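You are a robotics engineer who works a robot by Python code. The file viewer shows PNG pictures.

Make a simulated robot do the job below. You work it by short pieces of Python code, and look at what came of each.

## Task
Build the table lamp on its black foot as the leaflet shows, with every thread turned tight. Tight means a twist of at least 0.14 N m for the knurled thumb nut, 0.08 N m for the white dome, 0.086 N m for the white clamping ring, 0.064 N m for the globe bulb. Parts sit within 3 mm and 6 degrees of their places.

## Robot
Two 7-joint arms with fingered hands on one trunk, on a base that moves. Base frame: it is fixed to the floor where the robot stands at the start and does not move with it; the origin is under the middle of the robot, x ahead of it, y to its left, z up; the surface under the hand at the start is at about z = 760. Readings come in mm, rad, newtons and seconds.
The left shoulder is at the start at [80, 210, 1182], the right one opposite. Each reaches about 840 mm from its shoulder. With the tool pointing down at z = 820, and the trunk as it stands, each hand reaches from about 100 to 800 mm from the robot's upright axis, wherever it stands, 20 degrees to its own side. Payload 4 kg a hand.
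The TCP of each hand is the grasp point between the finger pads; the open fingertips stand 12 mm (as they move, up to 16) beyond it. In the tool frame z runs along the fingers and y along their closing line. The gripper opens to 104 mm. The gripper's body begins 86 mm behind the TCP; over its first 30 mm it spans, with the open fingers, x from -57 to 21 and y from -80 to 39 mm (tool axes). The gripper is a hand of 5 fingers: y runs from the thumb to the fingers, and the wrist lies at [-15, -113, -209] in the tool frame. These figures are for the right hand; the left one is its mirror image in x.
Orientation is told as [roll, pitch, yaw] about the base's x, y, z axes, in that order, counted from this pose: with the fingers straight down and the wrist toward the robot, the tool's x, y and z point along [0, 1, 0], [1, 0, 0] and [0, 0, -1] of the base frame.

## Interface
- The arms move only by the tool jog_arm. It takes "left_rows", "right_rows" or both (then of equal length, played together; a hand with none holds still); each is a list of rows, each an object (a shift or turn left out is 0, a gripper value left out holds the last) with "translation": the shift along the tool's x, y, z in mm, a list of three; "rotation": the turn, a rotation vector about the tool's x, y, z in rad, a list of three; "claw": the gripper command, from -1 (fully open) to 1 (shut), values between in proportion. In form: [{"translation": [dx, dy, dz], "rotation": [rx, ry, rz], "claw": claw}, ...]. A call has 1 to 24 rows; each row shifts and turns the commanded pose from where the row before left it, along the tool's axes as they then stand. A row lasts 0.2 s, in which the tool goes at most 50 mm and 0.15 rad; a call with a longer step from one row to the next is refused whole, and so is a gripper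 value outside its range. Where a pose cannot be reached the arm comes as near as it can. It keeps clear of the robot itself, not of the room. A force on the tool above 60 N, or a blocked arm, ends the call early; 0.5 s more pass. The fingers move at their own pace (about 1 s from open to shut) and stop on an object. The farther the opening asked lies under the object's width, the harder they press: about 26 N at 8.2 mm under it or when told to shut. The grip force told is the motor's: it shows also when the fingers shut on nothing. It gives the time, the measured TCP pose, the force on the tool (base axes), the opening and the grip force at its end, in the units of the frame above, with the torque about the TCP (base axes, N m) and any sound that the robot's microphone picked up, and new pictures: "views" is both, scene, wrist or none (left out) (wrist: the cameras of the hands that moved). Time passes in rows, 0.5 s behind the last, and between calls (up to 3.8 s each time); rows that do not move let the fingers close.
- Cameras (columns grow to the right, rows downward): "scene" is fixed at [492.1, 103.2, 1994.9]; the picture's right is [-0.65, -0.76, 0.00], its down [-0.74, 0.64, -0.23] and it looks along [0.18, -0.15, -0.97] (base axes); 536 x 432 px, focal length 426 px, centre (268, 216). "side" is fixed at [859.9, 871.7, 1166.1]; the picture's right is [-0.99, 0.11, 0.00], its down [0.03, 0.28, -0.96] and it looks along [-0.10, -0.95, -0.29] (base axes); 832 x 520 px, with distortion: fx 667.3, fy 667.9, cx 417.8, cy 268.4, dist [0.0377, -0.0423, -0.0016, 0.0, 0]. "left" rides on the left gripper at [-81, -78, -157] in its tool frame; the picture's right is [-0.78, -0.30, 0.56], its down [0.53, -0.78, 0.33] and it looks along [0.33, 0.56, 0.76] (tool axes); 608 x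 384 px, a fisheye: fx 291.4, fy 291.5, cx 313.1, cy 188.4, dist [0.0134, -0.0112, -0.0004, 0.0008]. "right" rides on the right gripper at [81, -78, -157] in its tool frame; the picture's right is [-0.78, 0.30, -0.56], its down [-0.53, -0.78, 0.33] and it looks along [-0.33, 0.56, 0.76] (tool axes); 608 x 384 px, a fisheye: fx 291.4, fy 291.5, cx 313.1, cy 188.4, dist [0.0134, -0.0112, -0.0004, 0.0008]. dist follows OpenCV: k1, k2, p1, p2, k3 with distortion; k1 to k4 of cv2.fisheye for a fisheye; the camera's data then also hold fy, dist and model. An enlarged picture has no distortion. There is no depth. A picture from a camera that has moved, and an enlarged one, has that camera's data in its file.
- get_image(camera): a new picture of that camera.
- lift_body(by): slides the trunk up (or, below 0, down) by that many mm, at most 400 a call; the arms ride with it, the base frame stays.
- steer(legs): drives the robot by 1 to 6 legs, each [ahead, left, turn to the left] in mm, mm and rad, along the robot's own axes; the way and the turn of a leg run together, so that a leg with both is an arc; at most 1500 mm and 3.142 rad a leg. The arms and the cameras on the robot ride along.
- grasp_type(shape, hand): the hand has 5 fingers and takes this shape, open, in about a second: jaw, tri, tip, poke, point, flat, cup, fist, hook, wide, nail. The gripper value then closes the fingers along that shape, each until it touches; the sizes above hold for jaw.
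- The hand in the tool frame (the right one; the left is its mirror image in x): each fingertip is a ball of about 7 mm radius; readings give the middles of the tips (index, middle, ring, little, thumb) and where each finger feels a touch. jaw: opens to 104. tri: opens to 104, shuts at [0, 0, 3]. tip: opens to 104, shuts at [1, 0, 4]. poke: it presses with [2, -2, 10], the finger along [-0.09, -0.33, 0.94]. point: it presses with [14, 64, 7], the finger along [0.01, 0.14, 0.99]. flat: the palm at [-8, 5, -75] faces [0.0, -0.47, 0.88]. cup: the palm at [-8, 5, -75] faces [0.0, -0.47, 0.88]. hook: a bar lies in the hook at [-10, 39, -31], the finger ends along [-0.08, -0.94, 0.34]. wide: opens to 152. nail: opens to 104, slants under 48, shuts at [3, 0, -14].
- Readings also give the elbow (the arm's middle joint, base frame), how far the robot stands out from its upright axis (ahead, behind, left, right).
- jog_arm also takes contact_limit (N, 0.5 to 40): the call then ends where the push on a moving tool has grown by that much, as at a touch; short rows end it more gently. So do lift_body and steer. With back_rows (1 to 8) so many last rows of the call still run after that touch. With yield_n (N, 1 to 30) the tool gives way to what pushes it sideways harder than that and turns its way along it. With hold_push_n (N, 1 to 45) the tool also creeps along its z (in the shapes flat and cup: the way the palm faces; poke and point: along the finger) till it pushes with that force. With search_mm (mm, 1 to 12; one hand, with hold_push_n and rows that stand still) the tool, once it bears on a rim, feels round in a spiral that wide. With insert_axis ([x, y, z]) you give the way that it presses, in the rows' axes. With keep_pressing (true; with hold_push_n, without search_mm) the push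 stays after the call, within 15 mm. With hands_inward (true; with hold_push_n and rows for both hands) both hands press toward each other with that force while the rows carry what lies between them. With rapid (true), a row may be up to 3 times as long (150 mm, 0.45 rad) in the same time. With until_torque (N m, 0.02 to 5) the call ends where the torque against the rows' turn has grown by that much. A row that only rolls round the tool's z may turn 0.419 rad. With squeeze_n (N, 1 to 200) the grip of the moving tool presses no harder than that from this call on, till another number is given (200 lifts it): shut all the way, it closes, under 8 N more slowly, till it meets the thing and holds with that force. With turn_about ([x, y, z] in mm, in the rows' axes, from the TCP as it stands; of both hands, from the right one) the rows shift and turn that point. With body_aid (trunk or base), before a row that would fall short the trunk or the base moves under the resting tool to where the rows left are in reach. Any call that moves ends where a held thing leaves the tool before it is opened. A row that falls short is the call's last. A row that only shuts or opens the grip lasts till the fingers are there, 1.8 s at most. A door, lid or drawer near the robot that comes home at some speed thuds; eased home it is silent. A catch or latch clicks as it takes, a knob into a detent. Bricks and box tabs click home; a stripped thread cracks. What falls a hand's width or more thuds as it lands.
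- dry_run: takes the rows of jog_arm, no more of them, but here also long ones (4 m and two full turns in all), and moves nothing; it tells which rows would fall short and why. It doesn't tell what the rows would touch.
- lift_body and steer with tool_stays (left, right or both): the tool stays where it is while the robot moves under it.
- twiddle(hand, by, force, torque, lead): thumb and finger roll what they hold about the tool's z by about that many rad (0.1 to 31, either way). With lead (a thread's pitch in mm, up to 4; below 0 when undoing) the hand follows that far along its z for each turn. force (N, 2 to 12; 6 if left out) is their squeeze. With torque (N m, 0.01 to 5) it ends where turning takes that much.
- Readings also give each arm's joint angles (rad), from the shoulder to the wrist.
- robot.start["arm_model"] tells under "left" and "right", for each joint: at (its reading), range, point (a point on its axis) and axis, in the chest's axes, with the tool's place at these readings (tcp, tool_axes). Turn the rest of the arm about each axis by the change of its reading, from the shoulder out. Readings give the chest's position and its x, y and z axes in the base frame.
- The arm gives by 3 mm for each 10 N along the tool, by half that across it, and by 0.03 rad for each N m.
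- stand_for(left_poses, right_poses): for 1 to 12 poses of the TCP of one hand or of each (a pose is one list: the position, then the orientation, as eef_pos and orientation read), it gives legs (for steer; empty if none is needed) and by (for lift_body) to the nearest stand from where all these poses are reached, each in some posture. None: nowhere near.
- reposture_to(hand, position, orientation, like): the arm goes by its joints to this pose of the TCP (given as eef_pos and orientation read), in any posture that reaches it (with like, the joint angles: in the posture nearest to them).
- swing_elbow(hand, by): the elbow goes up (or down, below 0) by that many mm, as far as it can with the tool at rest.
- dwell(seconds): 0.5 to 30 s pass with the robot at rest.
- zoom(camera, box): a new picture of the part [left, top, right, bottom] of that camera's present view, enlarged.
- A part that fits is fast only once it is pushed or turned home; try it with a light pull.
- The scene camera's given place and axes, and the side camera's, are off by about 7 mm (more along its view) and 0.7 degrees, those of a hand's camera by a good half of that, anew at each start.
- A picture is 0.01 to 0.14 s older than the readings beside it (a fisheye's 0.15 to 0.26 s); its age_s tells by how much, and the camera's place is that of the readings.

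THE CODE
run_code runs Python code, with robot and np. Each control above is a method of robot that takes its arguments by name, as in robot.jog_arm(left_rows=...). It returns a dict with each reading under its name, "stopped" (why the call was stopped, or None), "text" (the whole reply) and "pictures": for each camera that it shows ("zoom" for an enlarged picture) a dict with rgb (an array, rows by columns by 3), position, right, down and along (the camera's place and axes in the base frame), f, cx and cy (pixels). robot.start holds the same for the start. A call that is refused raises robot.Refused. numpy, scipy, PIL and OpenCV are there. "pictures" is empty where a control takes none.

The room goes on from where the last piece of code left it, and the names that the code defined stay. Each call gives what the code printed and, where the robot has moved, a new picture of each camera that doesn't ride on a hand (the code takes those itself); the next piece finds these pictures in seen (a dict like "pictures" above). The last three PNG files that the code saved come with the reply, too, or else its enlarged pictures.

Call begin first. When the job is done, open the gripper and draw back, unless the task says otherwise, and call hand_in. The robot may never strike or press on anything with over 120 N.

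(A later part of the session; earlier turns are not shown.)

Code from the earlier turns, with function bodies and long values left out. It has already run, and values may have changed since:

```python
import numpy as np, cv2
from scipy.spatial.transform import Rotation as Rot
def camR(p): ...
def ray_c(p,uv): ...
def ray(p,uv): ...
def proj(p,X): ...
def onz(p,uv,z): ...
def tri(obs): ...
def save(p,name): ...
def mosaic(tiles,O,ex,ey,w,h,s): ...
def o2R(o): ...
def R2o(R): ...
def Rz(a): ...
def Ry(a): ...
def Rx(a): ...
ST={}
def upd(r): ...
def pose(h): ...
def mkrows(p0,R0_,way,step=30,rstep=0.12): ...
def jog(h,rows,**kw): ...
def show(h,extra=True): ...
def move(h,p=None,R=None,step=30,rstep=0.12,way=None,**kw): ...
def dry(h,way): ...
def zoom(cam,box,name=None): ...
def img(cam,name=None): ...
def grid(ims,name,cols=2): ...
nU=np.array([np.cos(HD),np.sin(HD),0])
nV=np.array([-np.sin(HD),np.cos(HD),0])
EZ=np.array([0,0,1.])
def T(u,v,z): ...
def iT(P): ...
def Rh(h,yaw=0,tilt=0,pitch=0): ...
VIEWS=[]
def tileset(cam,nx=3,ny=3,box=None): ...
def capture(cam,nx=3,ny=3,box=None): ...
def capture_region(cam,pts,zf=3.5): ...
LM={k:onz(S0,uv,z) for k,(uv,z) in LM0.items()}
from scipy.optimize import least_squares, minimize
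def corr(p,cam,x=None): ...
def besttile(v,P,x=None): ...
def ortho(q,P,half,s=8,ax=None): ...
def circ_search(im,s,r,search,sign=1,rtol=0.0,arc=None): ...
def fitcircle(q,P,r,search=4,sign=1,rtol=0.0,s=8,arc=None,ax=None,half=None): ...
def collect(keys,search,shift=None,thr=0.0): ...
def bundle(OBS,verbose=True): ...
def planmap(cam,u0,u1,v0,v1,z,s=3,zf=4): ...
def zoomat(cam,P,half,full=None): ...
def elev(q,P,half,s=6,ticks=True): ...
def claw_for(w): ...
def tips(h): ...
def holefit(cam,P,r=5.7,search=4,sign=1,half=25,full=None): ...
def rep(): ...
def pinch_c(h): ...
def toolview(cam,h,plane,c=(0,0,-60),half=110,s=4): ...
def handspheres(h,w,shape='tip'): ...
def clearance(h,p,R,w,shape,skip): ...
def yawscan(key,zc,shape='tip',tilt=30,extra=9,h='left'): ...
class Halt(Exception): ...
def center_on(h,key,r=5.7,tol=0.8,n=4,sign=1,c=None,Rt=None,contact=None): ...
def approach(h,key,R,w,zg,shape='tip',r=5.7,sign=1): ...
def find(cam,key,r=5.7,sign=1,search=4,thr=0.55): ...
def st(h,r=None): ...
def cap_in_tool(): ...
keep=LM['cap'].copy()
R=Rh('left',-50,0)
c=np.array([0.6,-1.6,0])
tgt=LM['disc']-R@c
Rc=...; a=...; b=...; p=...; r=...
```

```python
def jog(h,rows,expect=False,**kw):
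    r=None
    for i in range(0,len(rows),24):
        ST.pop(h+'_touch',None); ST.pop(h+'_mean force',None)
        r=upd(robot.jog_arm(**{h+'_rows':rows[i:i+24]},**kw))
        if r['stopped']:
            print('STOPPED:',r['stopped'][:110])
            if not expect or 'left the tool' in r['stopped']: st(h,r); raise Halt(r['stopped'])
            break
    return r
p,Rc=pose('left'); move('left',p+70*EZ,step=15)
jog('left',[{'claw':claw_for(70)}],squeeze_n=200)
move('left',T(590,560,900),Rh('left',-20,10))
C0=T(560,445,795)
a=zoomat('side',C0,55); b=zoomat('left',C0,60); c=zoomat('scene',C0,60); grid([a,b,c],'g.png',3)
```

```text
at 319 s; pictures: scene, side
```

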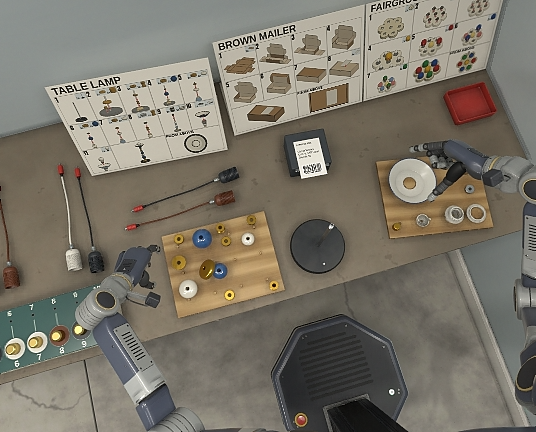

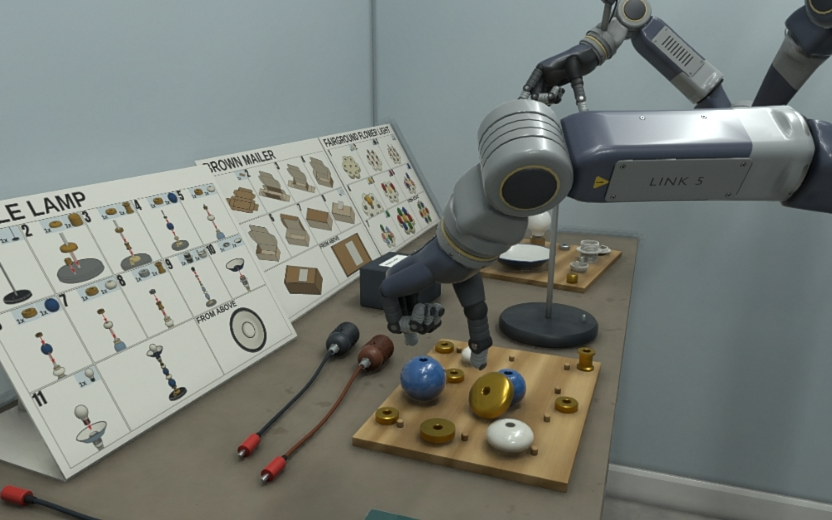

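View /workdir/runs/start0/g.png

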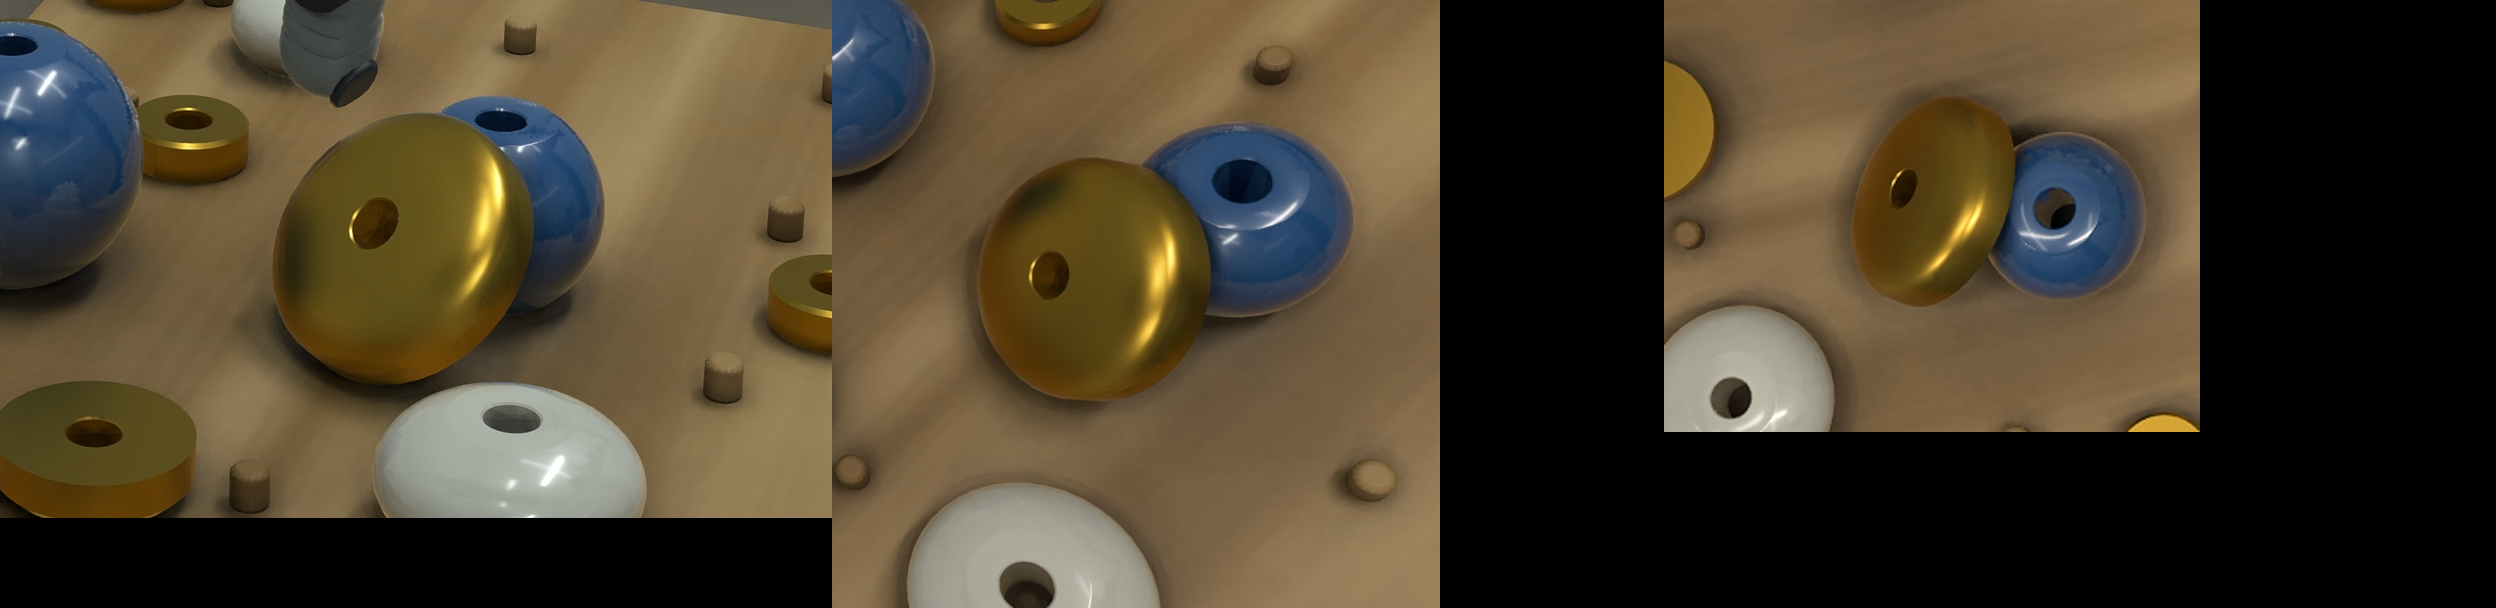

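```python
Ctop,e=tri([(a,(374,223)),(b,(217,275)),(c,(239,188))]); print(iT(Ctop),e)
def basis(nv):
    e1=np.cross(EZ,nv); e1=e1/np.linalg.norm(e1) if np.linalg.norm(e1)>1e-6 else nU.copy(); return e1,np.cross(nv,e1)
def capmodel(Ct,nv):
    e1,e2=basis(nv); th=np.linspace(0,2*np.pi,60); pts=[]
    for z in np.r_[0,np.linspace(3,14.9,12)]:
        r=29*(1-(z/15)**3)**(1/3); pts.append(Ct+(z-15)*nv+r*(np.cos(th)[:,None]*e1+np.sin(th)[:,None]*e2))
    return np.vstack(pts)
sil={0:[(273,260),(285,205),(330,145),(380,118),(425,113),(470,122),(510,155),(530,200),(532,240),(510,300),(465,355),(430,378),(390,384),(340,374),(295,335),(277,295)],
     1:[(146,285),(155,240),(185,190),(225,163),(262,158),(310,166),(350,195),(375,240),(379,280),(368,335),(335,380),(305,397),(265,401),(215,388),(175,358),(152,320)],
     2:[(190,220),(197,180),(215,145),(245,110),(285,97),(320,105),(345,128),(351,160),(342,215),(320,265),(285,297),(255,306),(220,292),(197,258)]}
def f(x):
    nv=np.sin(x[0])*(np.cos(x[1])*nU+np.sin(x[1])*nV)+np.cos(x[0])*EZ; M=capmodel(Ctop+x[2:5],nv); r=[]
    for i,q in enumerate([a,b,c]):
        hull=cv2.convexHull(proj(q,M).astype(np.float32)); s=np.linalg.norm(Ctop-q['position'])/q['f']
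        r+=[cv2.pointPolygonTest(hull,(float(u),float(v)),True)*s for u,v in sil[i]]
    return np.r_[r,x[2:5]*2]
s=least_squares(f,[0.95,1.1,0,0,0],diff_step=None,x_scale=[.02,.02,1,1,1],jac=lambda x:np.array([(f(x+d)-f(x-d))/(2*np.abs(d).sum()) for d in np.diag([.005,.005,.1,.1,.1])]).T)
x=s.x; print(np.degrees(x[:2]),x[2:],np.std(s.fun))
CN=np.sin(x[0])*(np.cos(x[1])*nU+np.sin(x[1])*nV)+np.cos(x[0])*EZ; CT=Ctop+x[2:5]
print('lowest',capmodel(CT,CN)[:,2].min(),'base centre',iT(CT-15*CN))
ims=[]
for q in[a,b,c]:
    im=q['rgb'].copy(); cv2.polylines(im,[cv2.convexHull(proj(q,capmodel(CT,CN)).astype(np.int32))],True,(255,0,0),1); ims.append(im)
grid(ims,'g.png',2)
q,X,sc,vis=holefit('scene',LM['smallblue'],search=6); print('smallblue',iT(X),iT(X-LM['smallblue']),sc)
```

```text
[567.95715673 449.76424119 803.90532745] [0.15922039903102456, 0.2713241382227518, 0.1606129076300037]
[44.82875025 60.70399197] [-0.00959307  0.33734501  0.54355473] 0.4930602206838128
lowest 773.3731564326499 base centre [562.62863018 440.84216144 793.81062611]
smallblue [550.5549448  410.75599624 812.8395877 ] [-0.1  -0.14  0.  ] 1.3049148604764047
at 321 s; pictures: g.png
```

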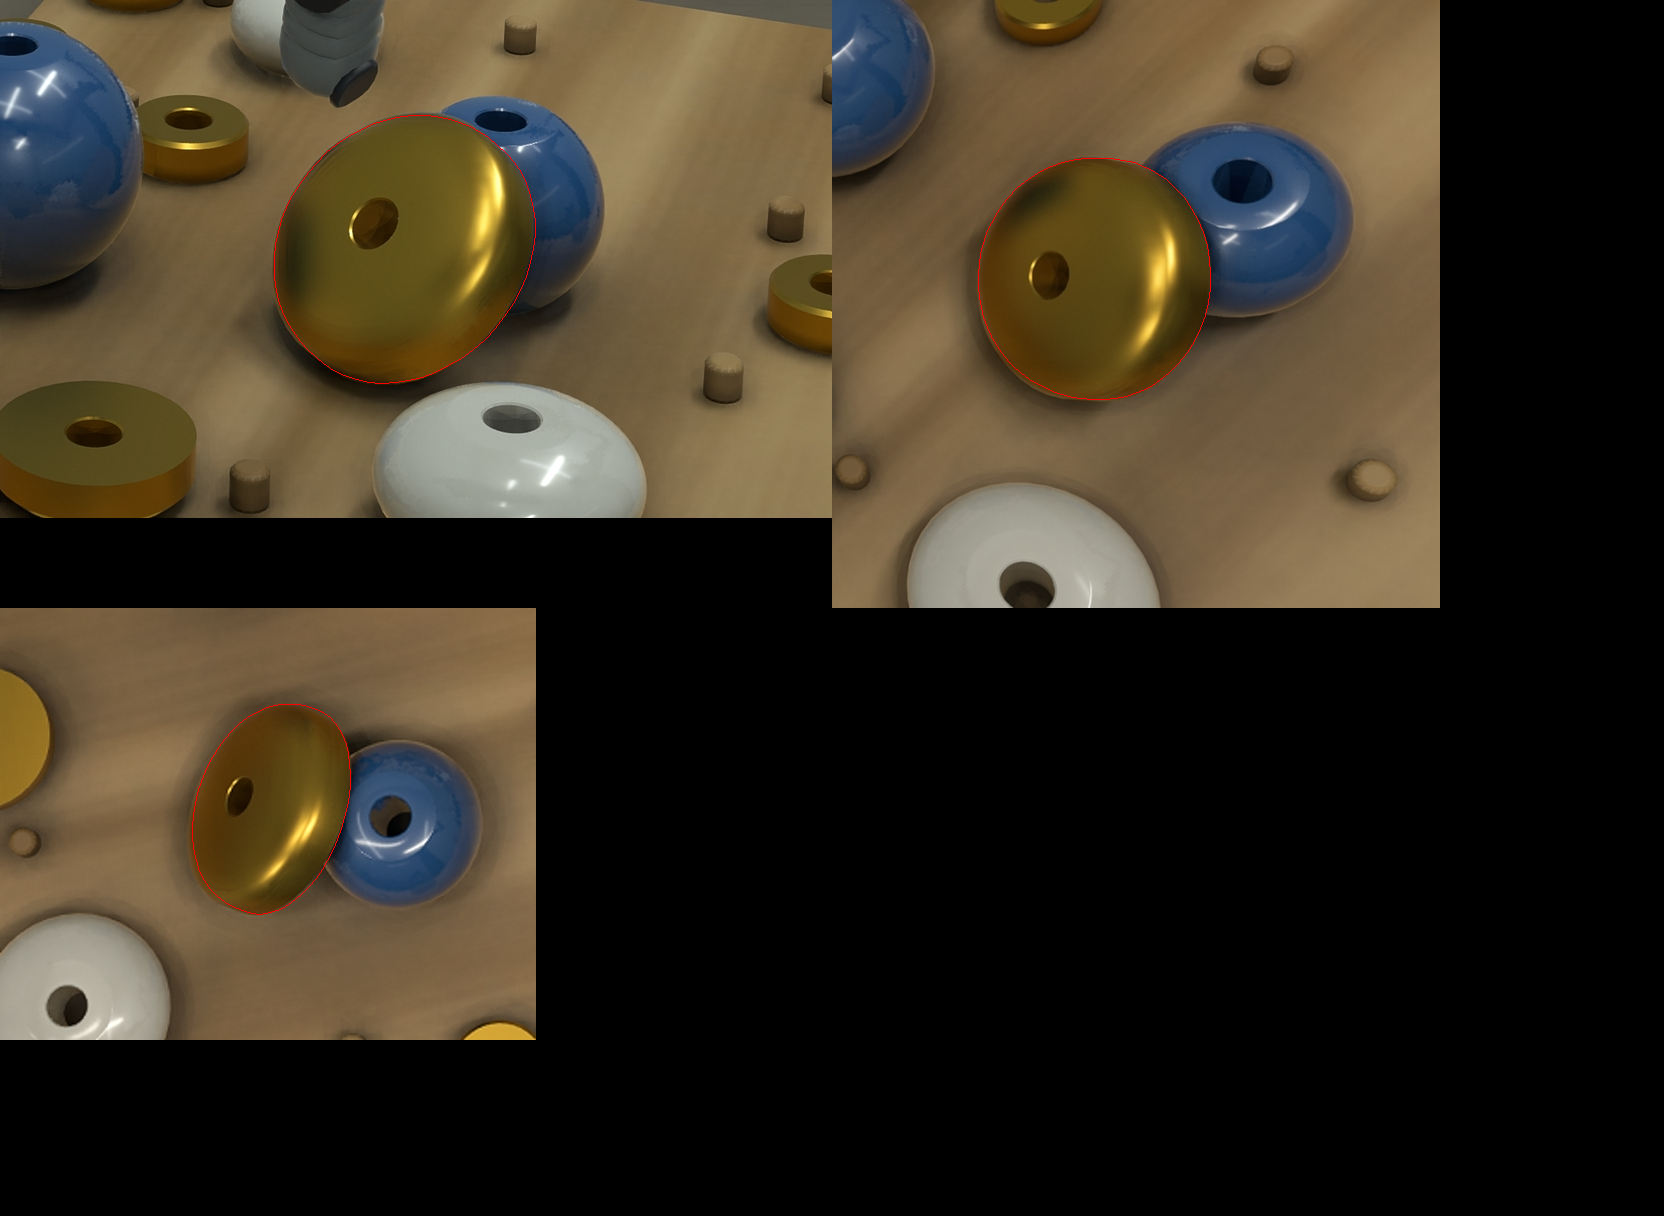

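```python
yw=np.degrees(x[1])-90; Rg=Rh('left',yw,np.degrees(x[0])); print(Rg[:,2]@CN)
PC=CT-(15-2.8)*CN; pg=PC-Rg@np.array([0,0,3.7])
DONE=['cap']
for back in [0,10,20,30,45]:
    for nm,d in [('axis',CN),('up',EZ)]: print(back,nm,clearance('left',pg+back*d,Rg,70,'tip',DONE),end=' ')
    print()
DONE=[]
S=handspheres('left',70); print('lowest',((pg+S[:,:3]@Rg.T)[:,2]-S[:,3]).min())
dirn=(CN+EZ)/np.linalg.norm(CN+EZ)
print(dry('left',[(pg+100*dirn,Rg),(pg,Rg)])[:200])
move('left',pg+100*dirn,Rg); move('left',pg+25*dirn,Rg,step=15); st('left')
LM['capL']=CT
def findtilt(cam,C,nv,r=5.7,sign=0,search=4):
    q=zoomat(cam,C,35); X,rr,sc,vis=fitcircle(q,C,r,search,sign,ax=basis(nv)); return X,sc,q
X,sc,q=findtilt('left',CT,CN); p,Rc=pose('left'); print(sc,iT(X-CT),(Rc.T@(X-p)).round(2),(Rg.T@(CT-pg-25*dirn)).round(2))
grid([zoomat('side',CT,80),zoomat('left',CT,60)],'g.png')
```

```text
-1.0
0 axis (np.float64(0.15342733955887233), 'bigblue') 0 up (np.float64(0.15342733955887233), 'bigblue') 
10 axis (np.float64(2.122624967113694), 'bigblue') 10 up (np.float64(6.654133476195852), 'bigblue') 
20 axis (np.float64(4.244972105101491), 'bigblue') 20 up (np.float64(13.29790706796973), 'bigblue') 
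30 axis (np.float64(7.016187893022959), 'bigblue') 30 up (np.float64(20.07649269186556), 'bigblue') 
45 axis (np.float64(13.115426953246693), 'bigblue') 45 up (np.float64(31.212368881085652), 'bigblue') 
lowest 788.5836687838358
left hand would fall short: row 2 (row 2: joint 4 at its end (1 is at the shoulder); short by 38.0 mm and 0.0 rad; the last pose is in reach with the trunk moved by -150.0 mm; with body_aid the robot 
left pos [705.4 163.4 821. ] ori [-0.777  0.003 -0.952] F [-0.3, -0.6, -0.4] T [0.01, 0.03, -0.05] open 68.3 gf 0.1
   tips [-0.1, 41.8, 2.9] [9.6, -4.4, -46.9] [0.7, -44.2, 3.2] touch None meanF None
0.9775659635223602 [-0.24756899  0.090113    0.04229941] [11.28  1.9  12.06] [ 9.53 -0.   14.61]
at 330 s; pictures: scene, side, g.png
```

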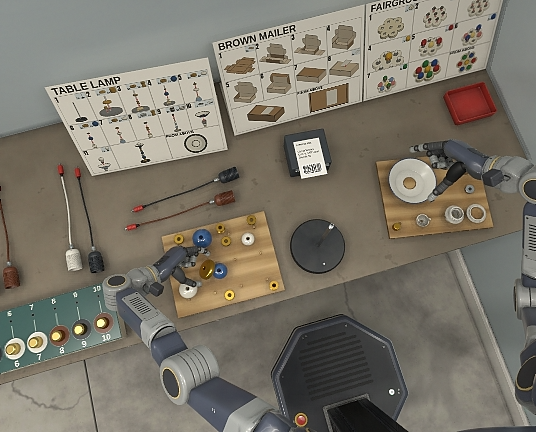

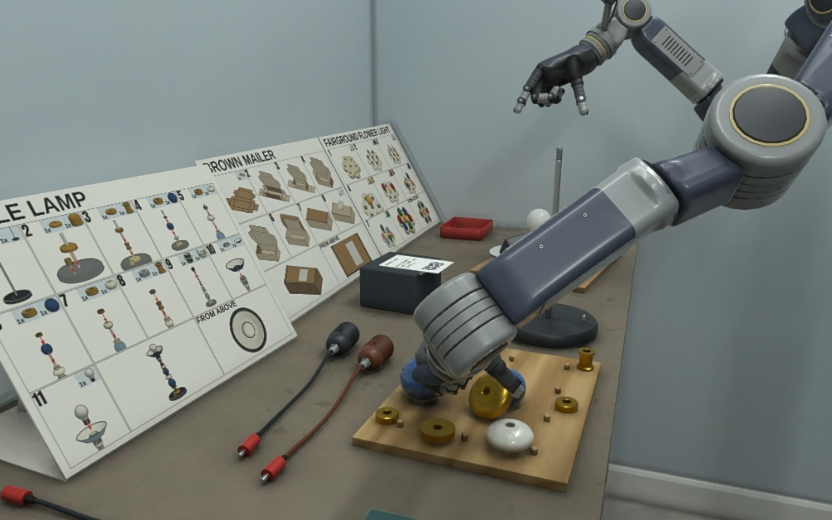

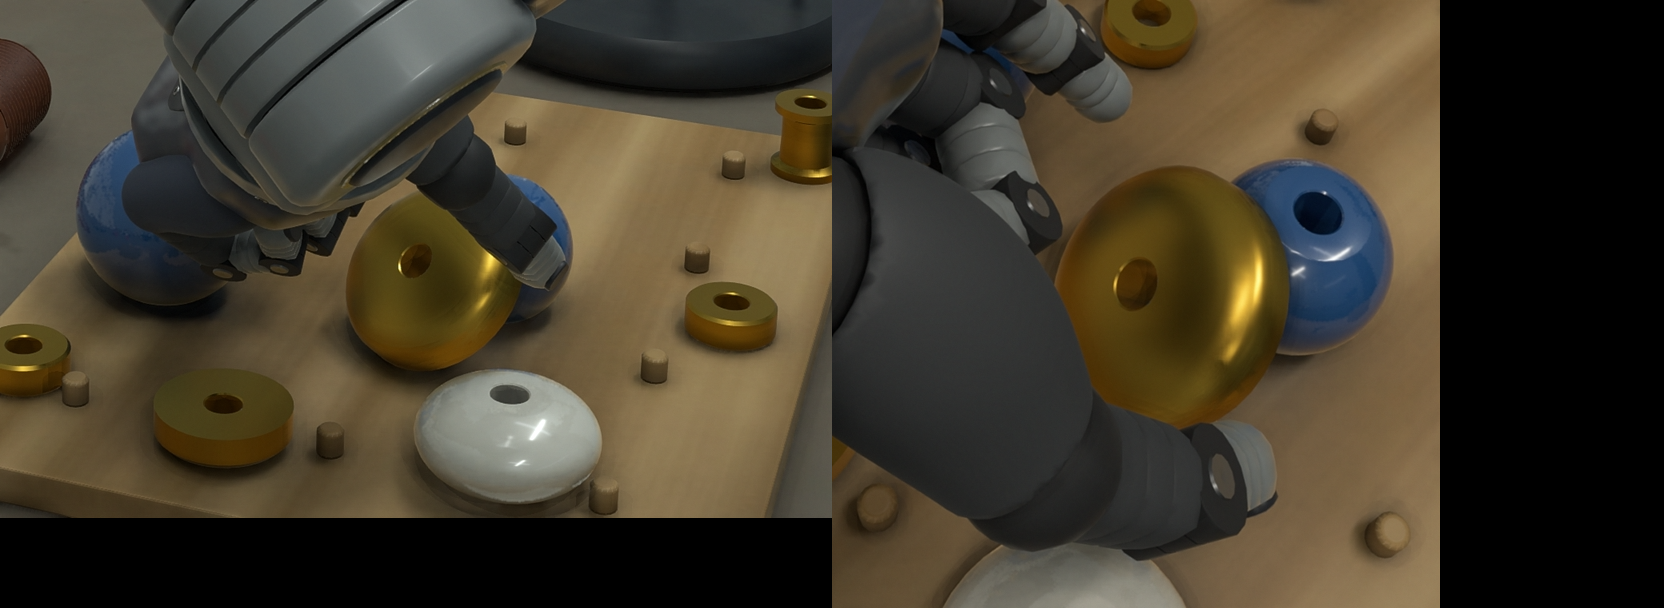

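```python
p,Rc=pose('left'); move('left',p+30*EZ,step=15)
r=upd(robot.lift_body(by=-120,tool_stays='both')); print(r['stopped'],r['chest position'],iT(r['left_elbow']),iT(r['right_elbow']))
for t in [15,25,30,35,45]:
    Rt=Rh('left',yw,t); print(t,clearance('left',PC-Rt@np.array([0,0,3.7]),Rt,66,'tip',['cap']))
```

```text
None [117.8, 68.9, 1161.7] [260.97143169 543.50345155 988.6       ] [ 324.72798656 -293.40992612 1016.1       ]
15 (np.float64(12.255951315187295), 'bigblue')
25 (np.float64(9.187532648134166), 'bigblue')
30 (np.float64(7.476915664002762), 'bigblue')
35 (np.float64(5.54752684857605), 'bigblue')
45 (np.float64(1.477666298444289), 'bigblue')
at 336 s; pictures: scene, side
```

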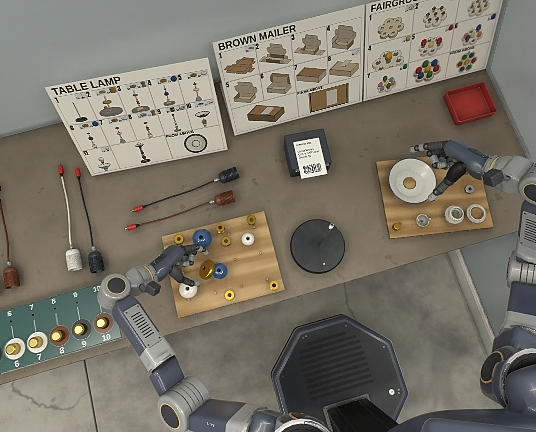

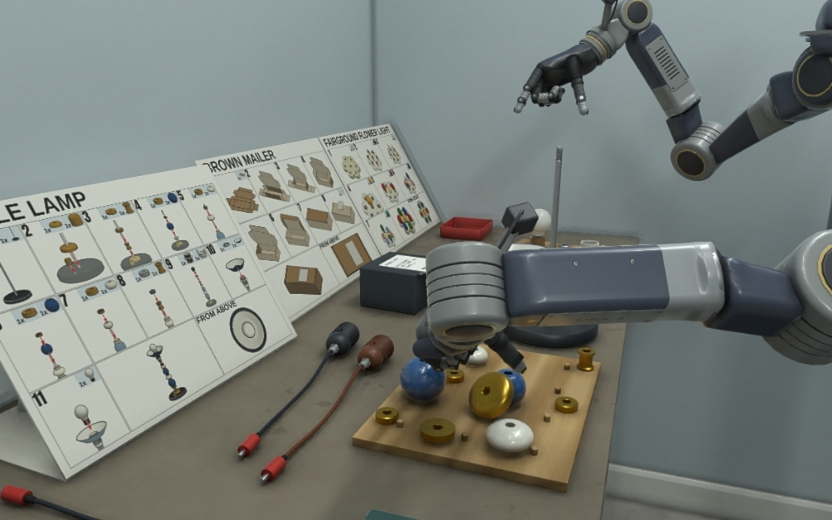

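```python
Rg=Rh('left',yw,30); pg=PC-Rg@np.array([0,0,3.7])
jog('left',[{'claw':claw_for(66)}])
print(dry('left',[(pg+40*EZ,Rg),(pg,Rg)])[:100])
move('left',pg+40*EZ,Rg,step=15); move('left',pg+14*EZ,Rg,step=6,contact_limit=2.5)
def rel():
    X,sc,q=findtilt('left',CT,CN); p,Rc=pose('left'); e=(X-12.2*CN)-(p+Rc@np.array([0,0,3.7])); print('sc %.2f'%sc,'seen-CT',iT(X-CT).round(1),'err: along axis %.1f, closing %.1f, slope %.1f'%(e@CN,e@Rc[:,1],e@np.cross(CN,Rc[:,1]))); return e
e=rel(); p,Rc=pose('left'); move('left',p+e,Rg,step=3,contact_limit=2.5); e=rel(); st('left')
grid([zoomat('side',CT,60),zoomat('left',CT,60),zoomat('scene',CT,70)],'g.png')
```

```text
every row is in reach
left fingertips at the last pose, as now bent (base frame): [[723.0, 123.0, 79
sc 1.05 seen-CT [-1.8  0.8  0.2] err: along axis -9.4, closing -2.6, slope 8.9
sc 1.00 seen-CT [-1.7  0.3  0.5] err: along axis 0.1, closing -0.2, slope -1.4
left pos [700.2 159.  798.5] ori [-0.525  0.004 -0.951] F [-0.2, 0.5, -0.6] T [-0.01, -0.02, 0.01] open 64.9 gf 0.1
   tips [0.0, 40.5, 3.5] [9.2, -3.7, -47.4] [0.0, -41.1, 2.9] touch None meanF None
at 349 s; pictures: scene, side, g.png
```

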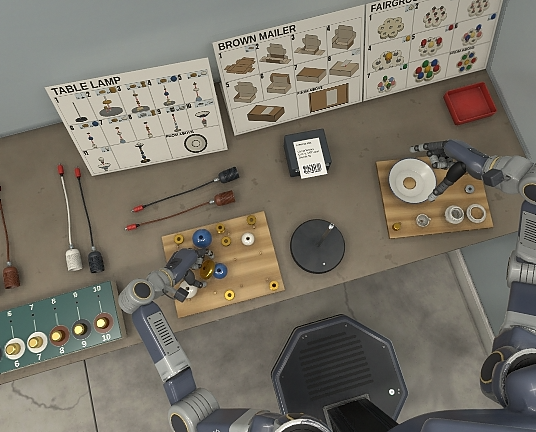

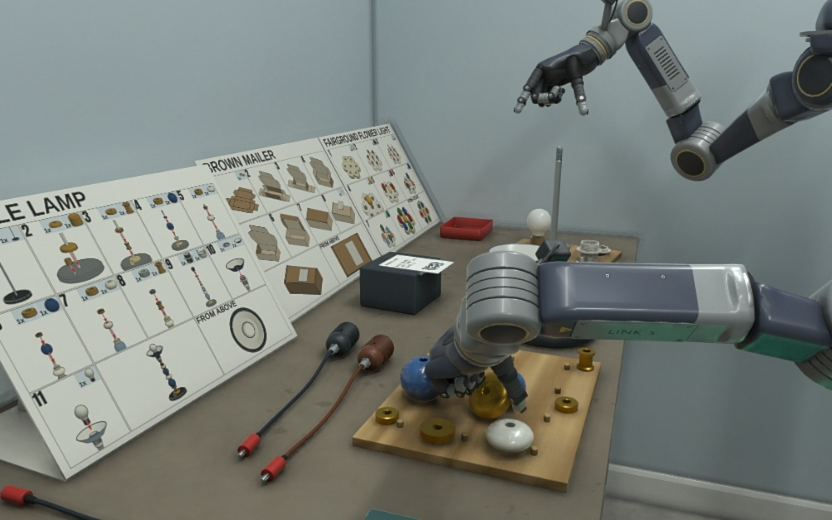

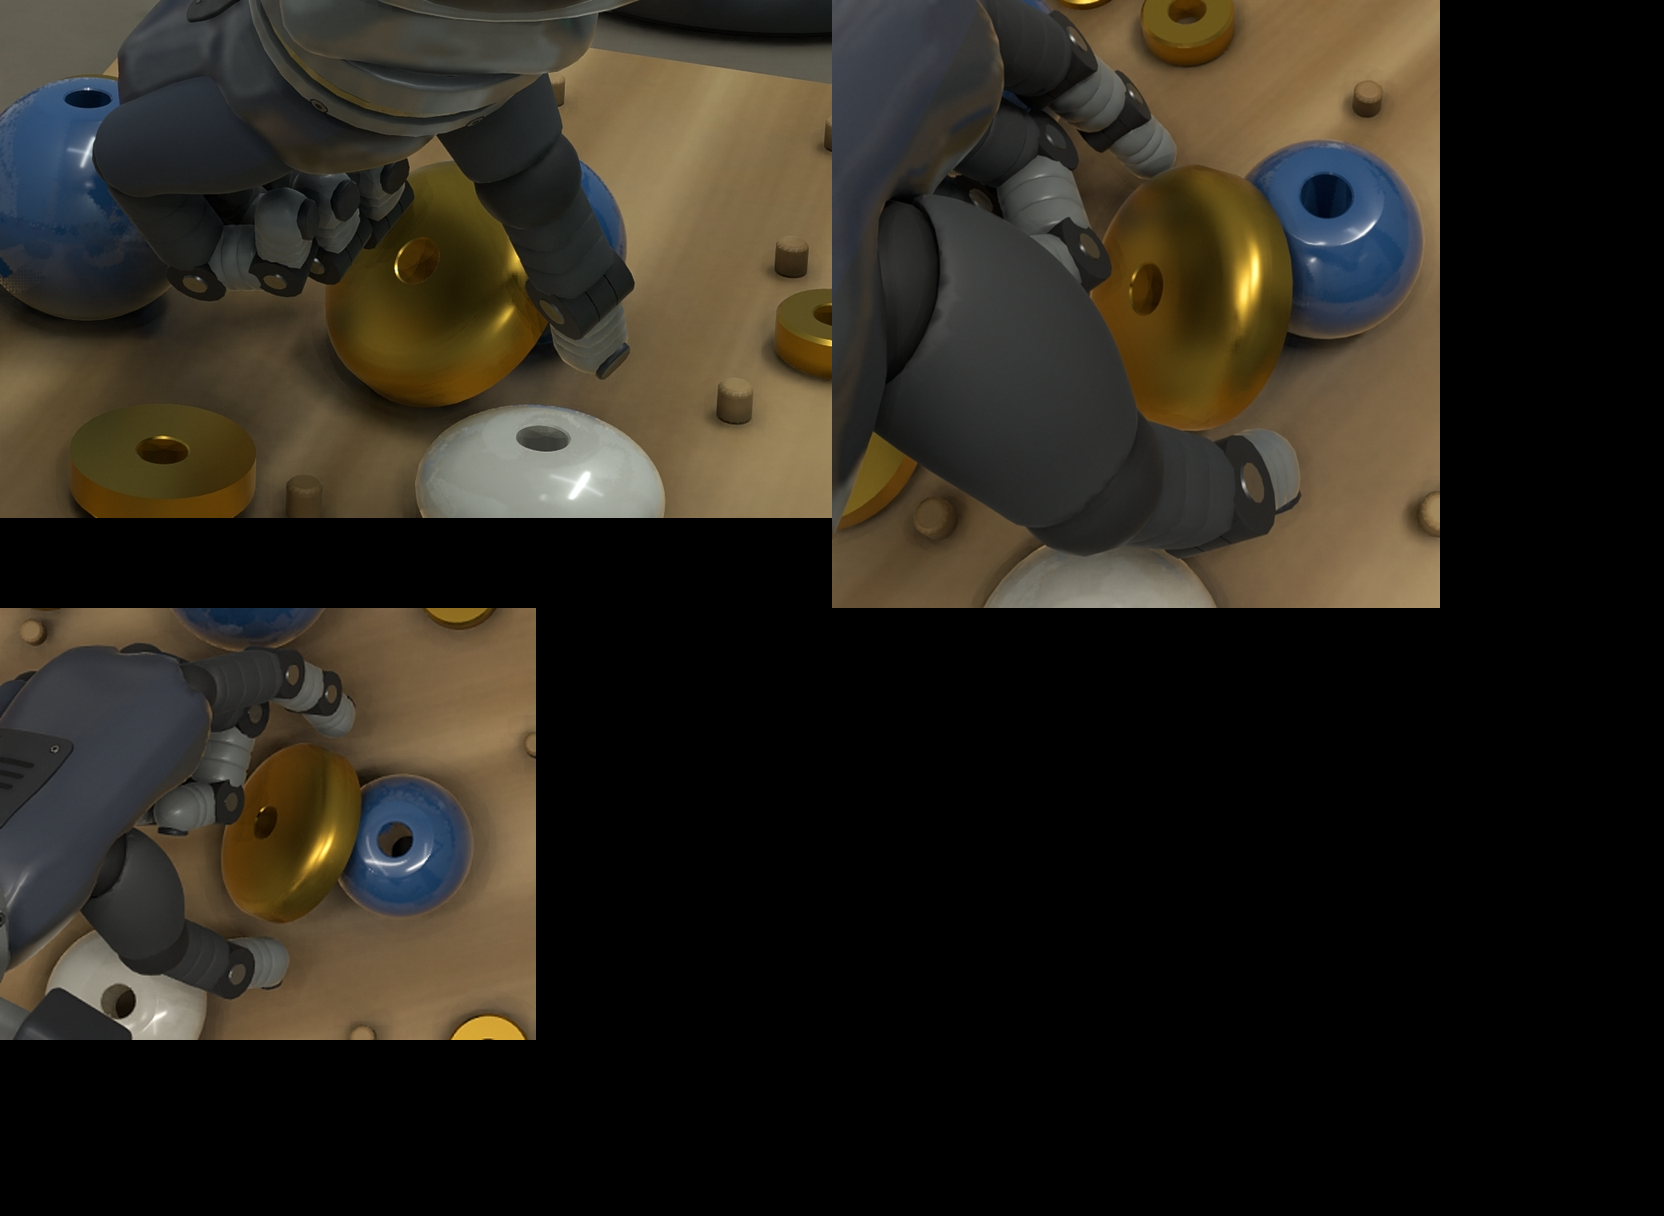

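```python
qs=[zoomat('side',CT,50),zoomat('left',CT,55),zoomat('scene',CT-8*CN,55)]
e1,e2=basis(CN); th=np.linspace(0,2*np.pi,80); ims=[]
for q in qs:
    im=q['rgb'].copy()
    C=CT-15*CN+29*(np.cos(th)[:,None]*e1+np.sin(th)[:,None]*e2); 
    for uv in proj(q,C): cv2.circle(im,tuple(int(round(x)) for x in uv),1,(0,255,0),-1)
    for t,rr in zip(tips('left')[[0,4]],[6.5,7.7]):
        uv=proj(q,t); cv2.circle(im,tuple(int(round(x)) for x in uv),int(rr*q['f']/((t-q['position'])@q['along'])),(255,0,0),1)
    ims.append(im)
grid(ims,'g.png')
print([((t-(CT-15*CN))@CN).round(1) for t in tips('left')[[0,4]]])
```

```text
[np.float64(2.9), np.float64(3.4)]
at 353 s; pictures: g.png
```

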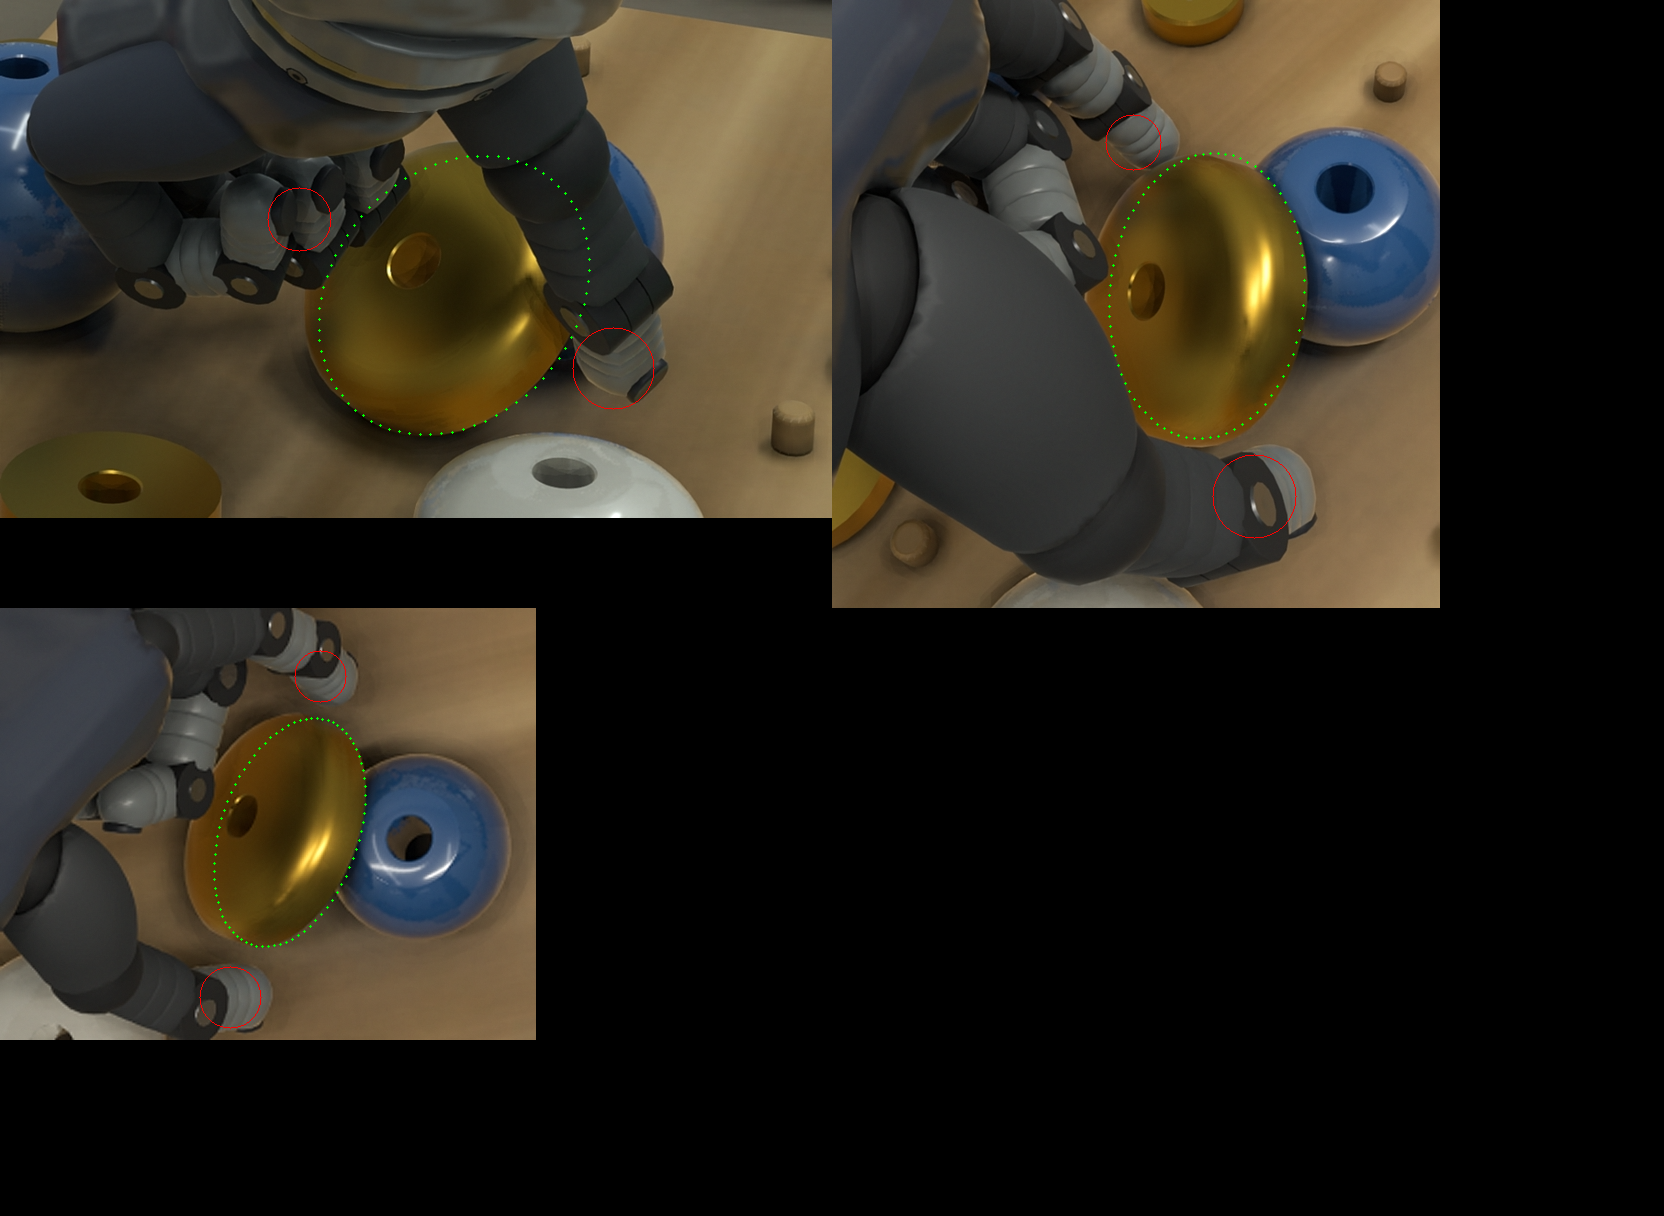

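```python
print(ST['left_eef_pos'],ST['left_orientation'])
r=robot.get_image(camera='left'); print([k for k in r]); print(r['text'][:400])
pc=r['pictures']['left']; p,Rc=pose('left'); print((Rc.T@(pc['position']-p)).round(2), (Rc.T@camR(pc).T).round(4).T)
for i in range(3):
    r=upd(robot.dwell(seconds=0.5)); print(r['left_eef_pos'],r['left_orientation'],r['left_fingertips'][0],r['left_fingertips'][4])
    pc=img('left'); p,Rc=pose('left'); print((Rc.T@(pc['position']-p)).round(2))
print([( (v['pose'][1].T@(v['full']['position']-v['pose'][0])).round(1)) for v in VIEWS if 'pose' in v])
```

```text
[700.2, 159.0, 798.5] [-0.525, 0.004, -0.951]
['stopped', 'text', 'taken', 'pictures']
taken
[ -84.2   -79.22 -157.38] [[-0.7749 -0.2982  0.5572]
 [ 0.537  -0.7759  0.3313]
 [ 0.3336  0.556   0.7613]]
[700.3, 159.0, 798.7] [-0.524, 0.003, -0.954] [0.0, 40.5, 3.5] [0.0, -41.1, 2.9]
[ -84.26  -79.12 -157.2 ]
[700.3, 159.0, 798.7] [-0.524, 0.003, -0.954] [0.0, 40.5, 3.5] [0.0, -41.1, 2.9]
[ -84.26  -79.12 -157.2 ]
[700.3, 159.0, 798.6] [-0.524, 0.003, -0.954] [0.0, 40.5, 3.5] [0.0, -41.1, 2.9]
[ -84.31  -79.12 -157.29]
[array([ -80.7,  -80.6, -156.9]), array([ -81.9,  -79.4, -157.3]), array([ -80.8,  -78.6, -158.5]), array([ -80.2,  -79.1, -158.4]), array([ -82. ,  -78.5, -157.4]), array([ -84.3,  -79.3, -158.7]), array([ -80.7,  -79.1, -157.8]), array([ -83.2,  -78.3, -157.3]), array([  80.8,  -76.7, -158.9]), array([  82.8,  -76.9, -157.7]), array([  81.4,  -78.3, -157.3]), array([  82.3,  -77.8, -154.6]), array([  81.9,  -76.3, -156.8]), array([  80.6,  -77. , -157.5]), array([  80.2,  -75.8, -157. ])]
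at 360 s; pictures: scene, side
```

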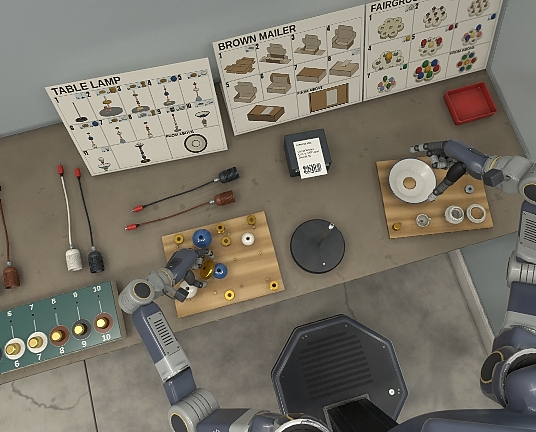

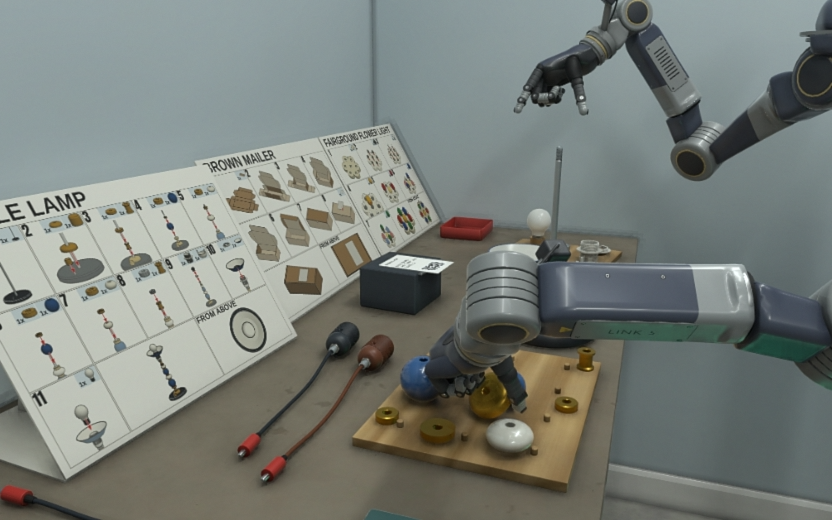

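```python
Mx=np.diag([-1,1,1.])
offs=[];rots=[]
for v in VIEWS:
    if 'pose' not in v: continue
    o=v['pose'][1].T@(v['full']['position']-v['pose'][0]); Rr=v['pose'][1].T@camR(v['full']).T
    if v['cam']=='right': o=Mx@o; Rr=Mx@Rr@Mx
    offs.append(o); rots.append(Rr)
print(np.mean(offs,0),np.std(offs,0)); RR=Rot.from_matrix(rots); Rm=RR.mean().as_matrix(); print(Rm.T.round(4),(RR*RR.mean().inv()).as_rotvec().std(0))
CAMO={'left':np.array([-81.4,-78.1,-157.3])}; CAMO['right']=Mx@CAMO['left']
CAMR={'left':Rm,'right':Mx@Rm@Mx}
def pose_from(pc,h):
    Rc=camR(pc).T; U,_,Vt=np.linalg.svd(Rc); Rt=U@Vt@CAMR[h].T
    return np.array(pc['position'])-Rt@CAMO[h],Rt
def pose(h): return pose_from(img(h),h)
def rawpose(h): return np.array(ST[h+'_eef_pos'],float), o2R(ST[h+'_orientation'])
def overlay_tips(q,h,P=None,idx=(0,4)):
    im=q['rgb'].copy(); tp=tips(h)
    for i in idx:
        t=tp[i]; rr=7.7 if i==4 else 6.5
        uv=proj(q,t); cv2.circle(im,tuple(int(round(x)) for x in uv),int(rr*q['f']/((t-q['position'])@q['along'])),(255,0,0),1)
    return im
qs=[zoomat('side',CT,50),zoomat('left',CT,55),zoomat('scene',CT-8*CN,55)]
grid([overlay_tips(q,'left') for q in qs],'g.png')
print([((t-(CT-15*CN))@CN).round(1) for t in tips('left')[[0,4]]]); rel()
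```

```text
[ -81.58227357  -78.1214768  -157.47938745] [1.13912687 1.28007921 0.99019441]
[[-0.7761 -0.2957  0.557 ]
 [ 0.5349 -0.7765  0.3331]
 [ 0.334   0.5565  0.7608]] [0.00118488 0.0014484  0.00093735]
[np.float64(2.1), np.float64(2.8)]
sc 0.99 seen-CT [-1.7  0.4  0.5] err: along axis 0.8, closing 1.0, slope 1.4
at 368 s; pictures: g.png
```

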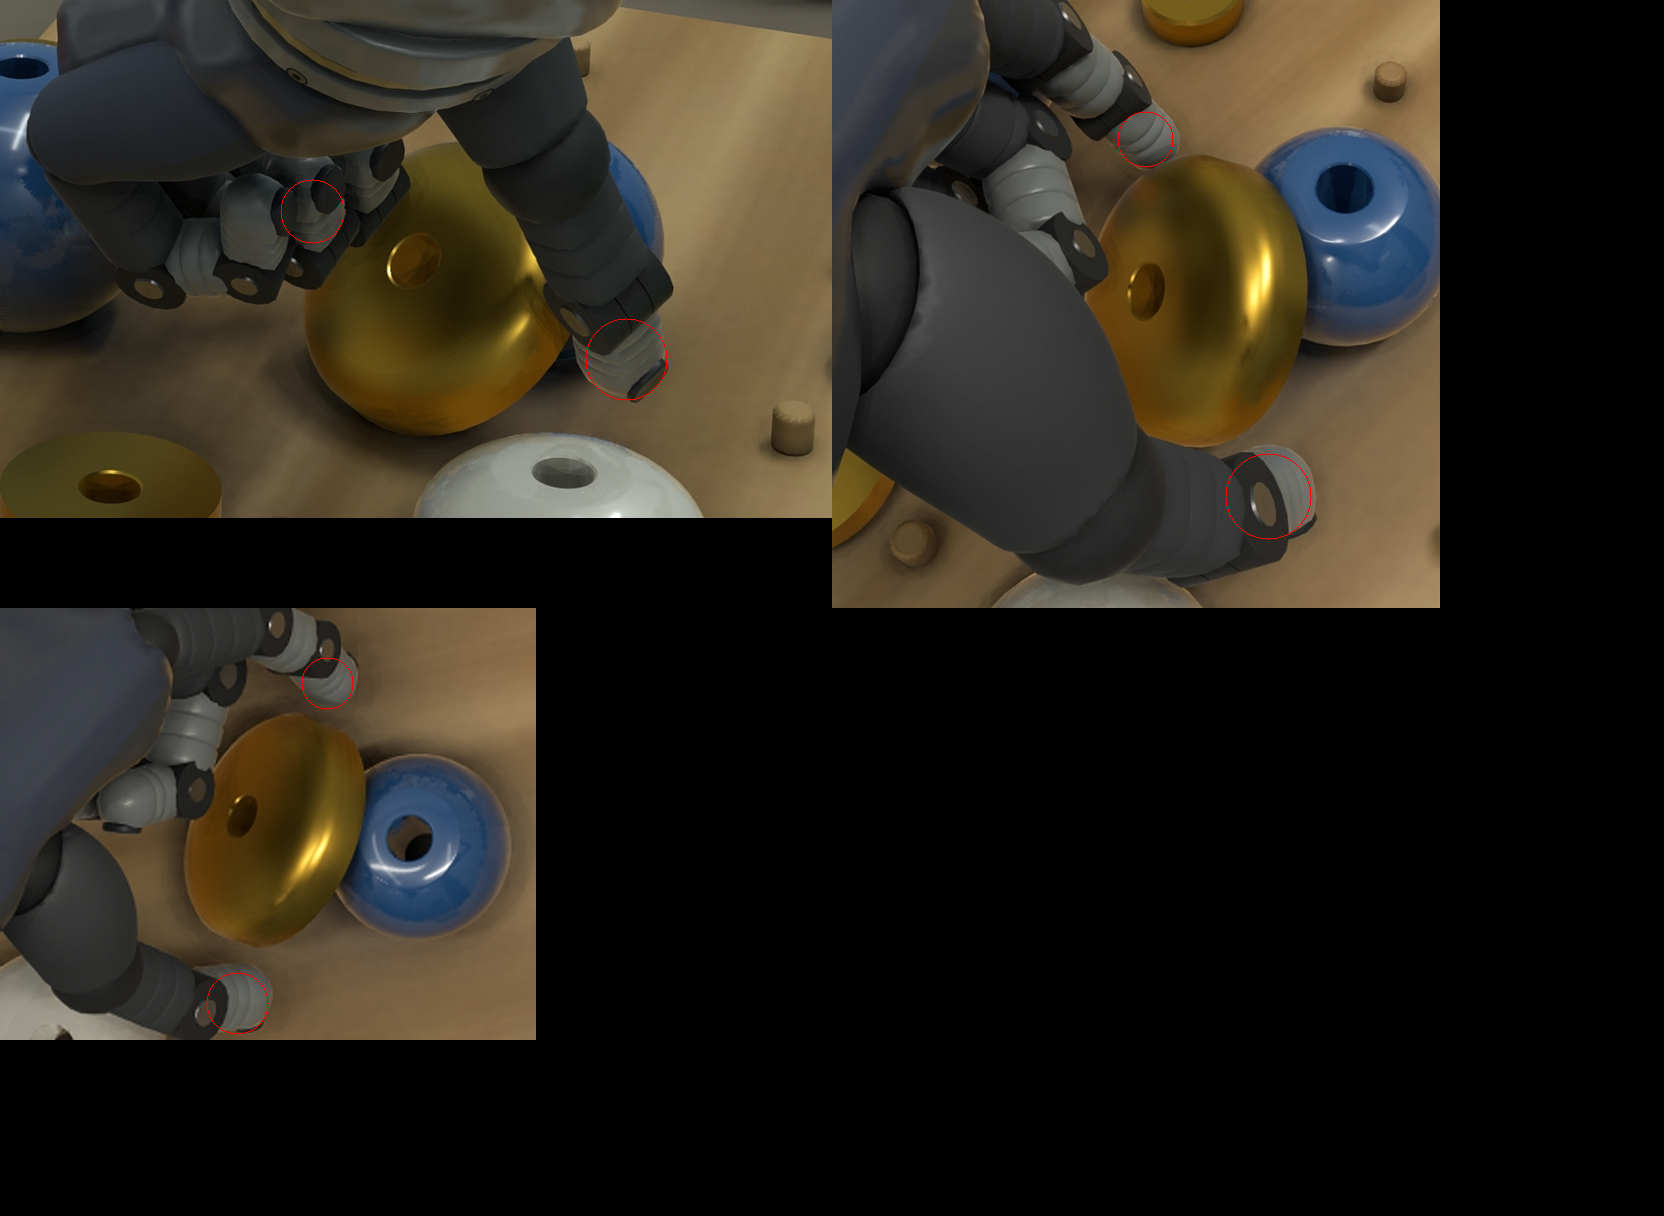

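```python
p,Rc=pose('left'); sl=np.cross(CN,Rc[:,1])
move('left',p+1.4*CN+0.4*sl+0.4*Rc[:,1]); rel()
r=jog('left',[{'claw':1}],squeeze_n=6); st('left',r)
r=jog('left',[{'claw':1}],squeeze_n=14); st('left',r)
p,Rc=pose('left'); r=move('left',p+12*EZ,step=2); r=upd(robot.dwell(seconds=1)); st('left',r)
qs=[zoomat('side',CT+12*EZ,50),zoomat('left',CT+12*EZ,55),zoomat('scene',CT-8*CN+12*EZ,55)]; grid(qs,'g.png')
```

```text
sc 1.05 seen-CT [-0.9  0.   0.4] err: along axis -1.3, closing 2.3, slope 2.8
left pos [700.5 158.4 799.1] ori [-0.524  0.003 -0.952] F [0.4, 0.5, 0.2] T [0.01, -0.02, 0.02] open 52.2 gf 6.0
   tips [0.5, 33.4, 3.9] [9.1, -3.1, -52.3] [-0.1, -34.0, 3.4] touch [[0.0, 28.9, 4.5], None, None, None, [1.0, -29.4, 2.5]] meanF [0.02, 0.05, -0.02]
left pos [700.4 158.3 799.1] ori [-0.524  0.003 -0.952] F [-0.1, 0.5, 0.4] T [0.01, 0.01, 0.01] open 50.4 gf 14.5
   tips [0.5, 33.4, 3.9] [8.4, -1.9, -59.2] [0.1, -32.0, 2.2] touch [[-0.1, 28.8, 4.9], None, None, None, [0.9, -28.0, 3.3]] meanF [0.12, -0.07, 0.12]
left pos [700.  158.1 813.5] ori [-0.525  0.003 -0.956] F [-0.5, -1.9, -0.3] T [-0.01, -0.01, -0.01] open 49.8 gf 14.1
   tips [0.5, 33.4, 3.9] [8.4, -1.9, -59.2] [0.1, -32.0, 2.2] touch [[-0.2, 28.8, 4.1], None, None, None, [1.5, -27.6, 3.2]] meanF [-0.02, 0.31, -0.66]
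at 383 s; pictures: scene, side, g.png
```

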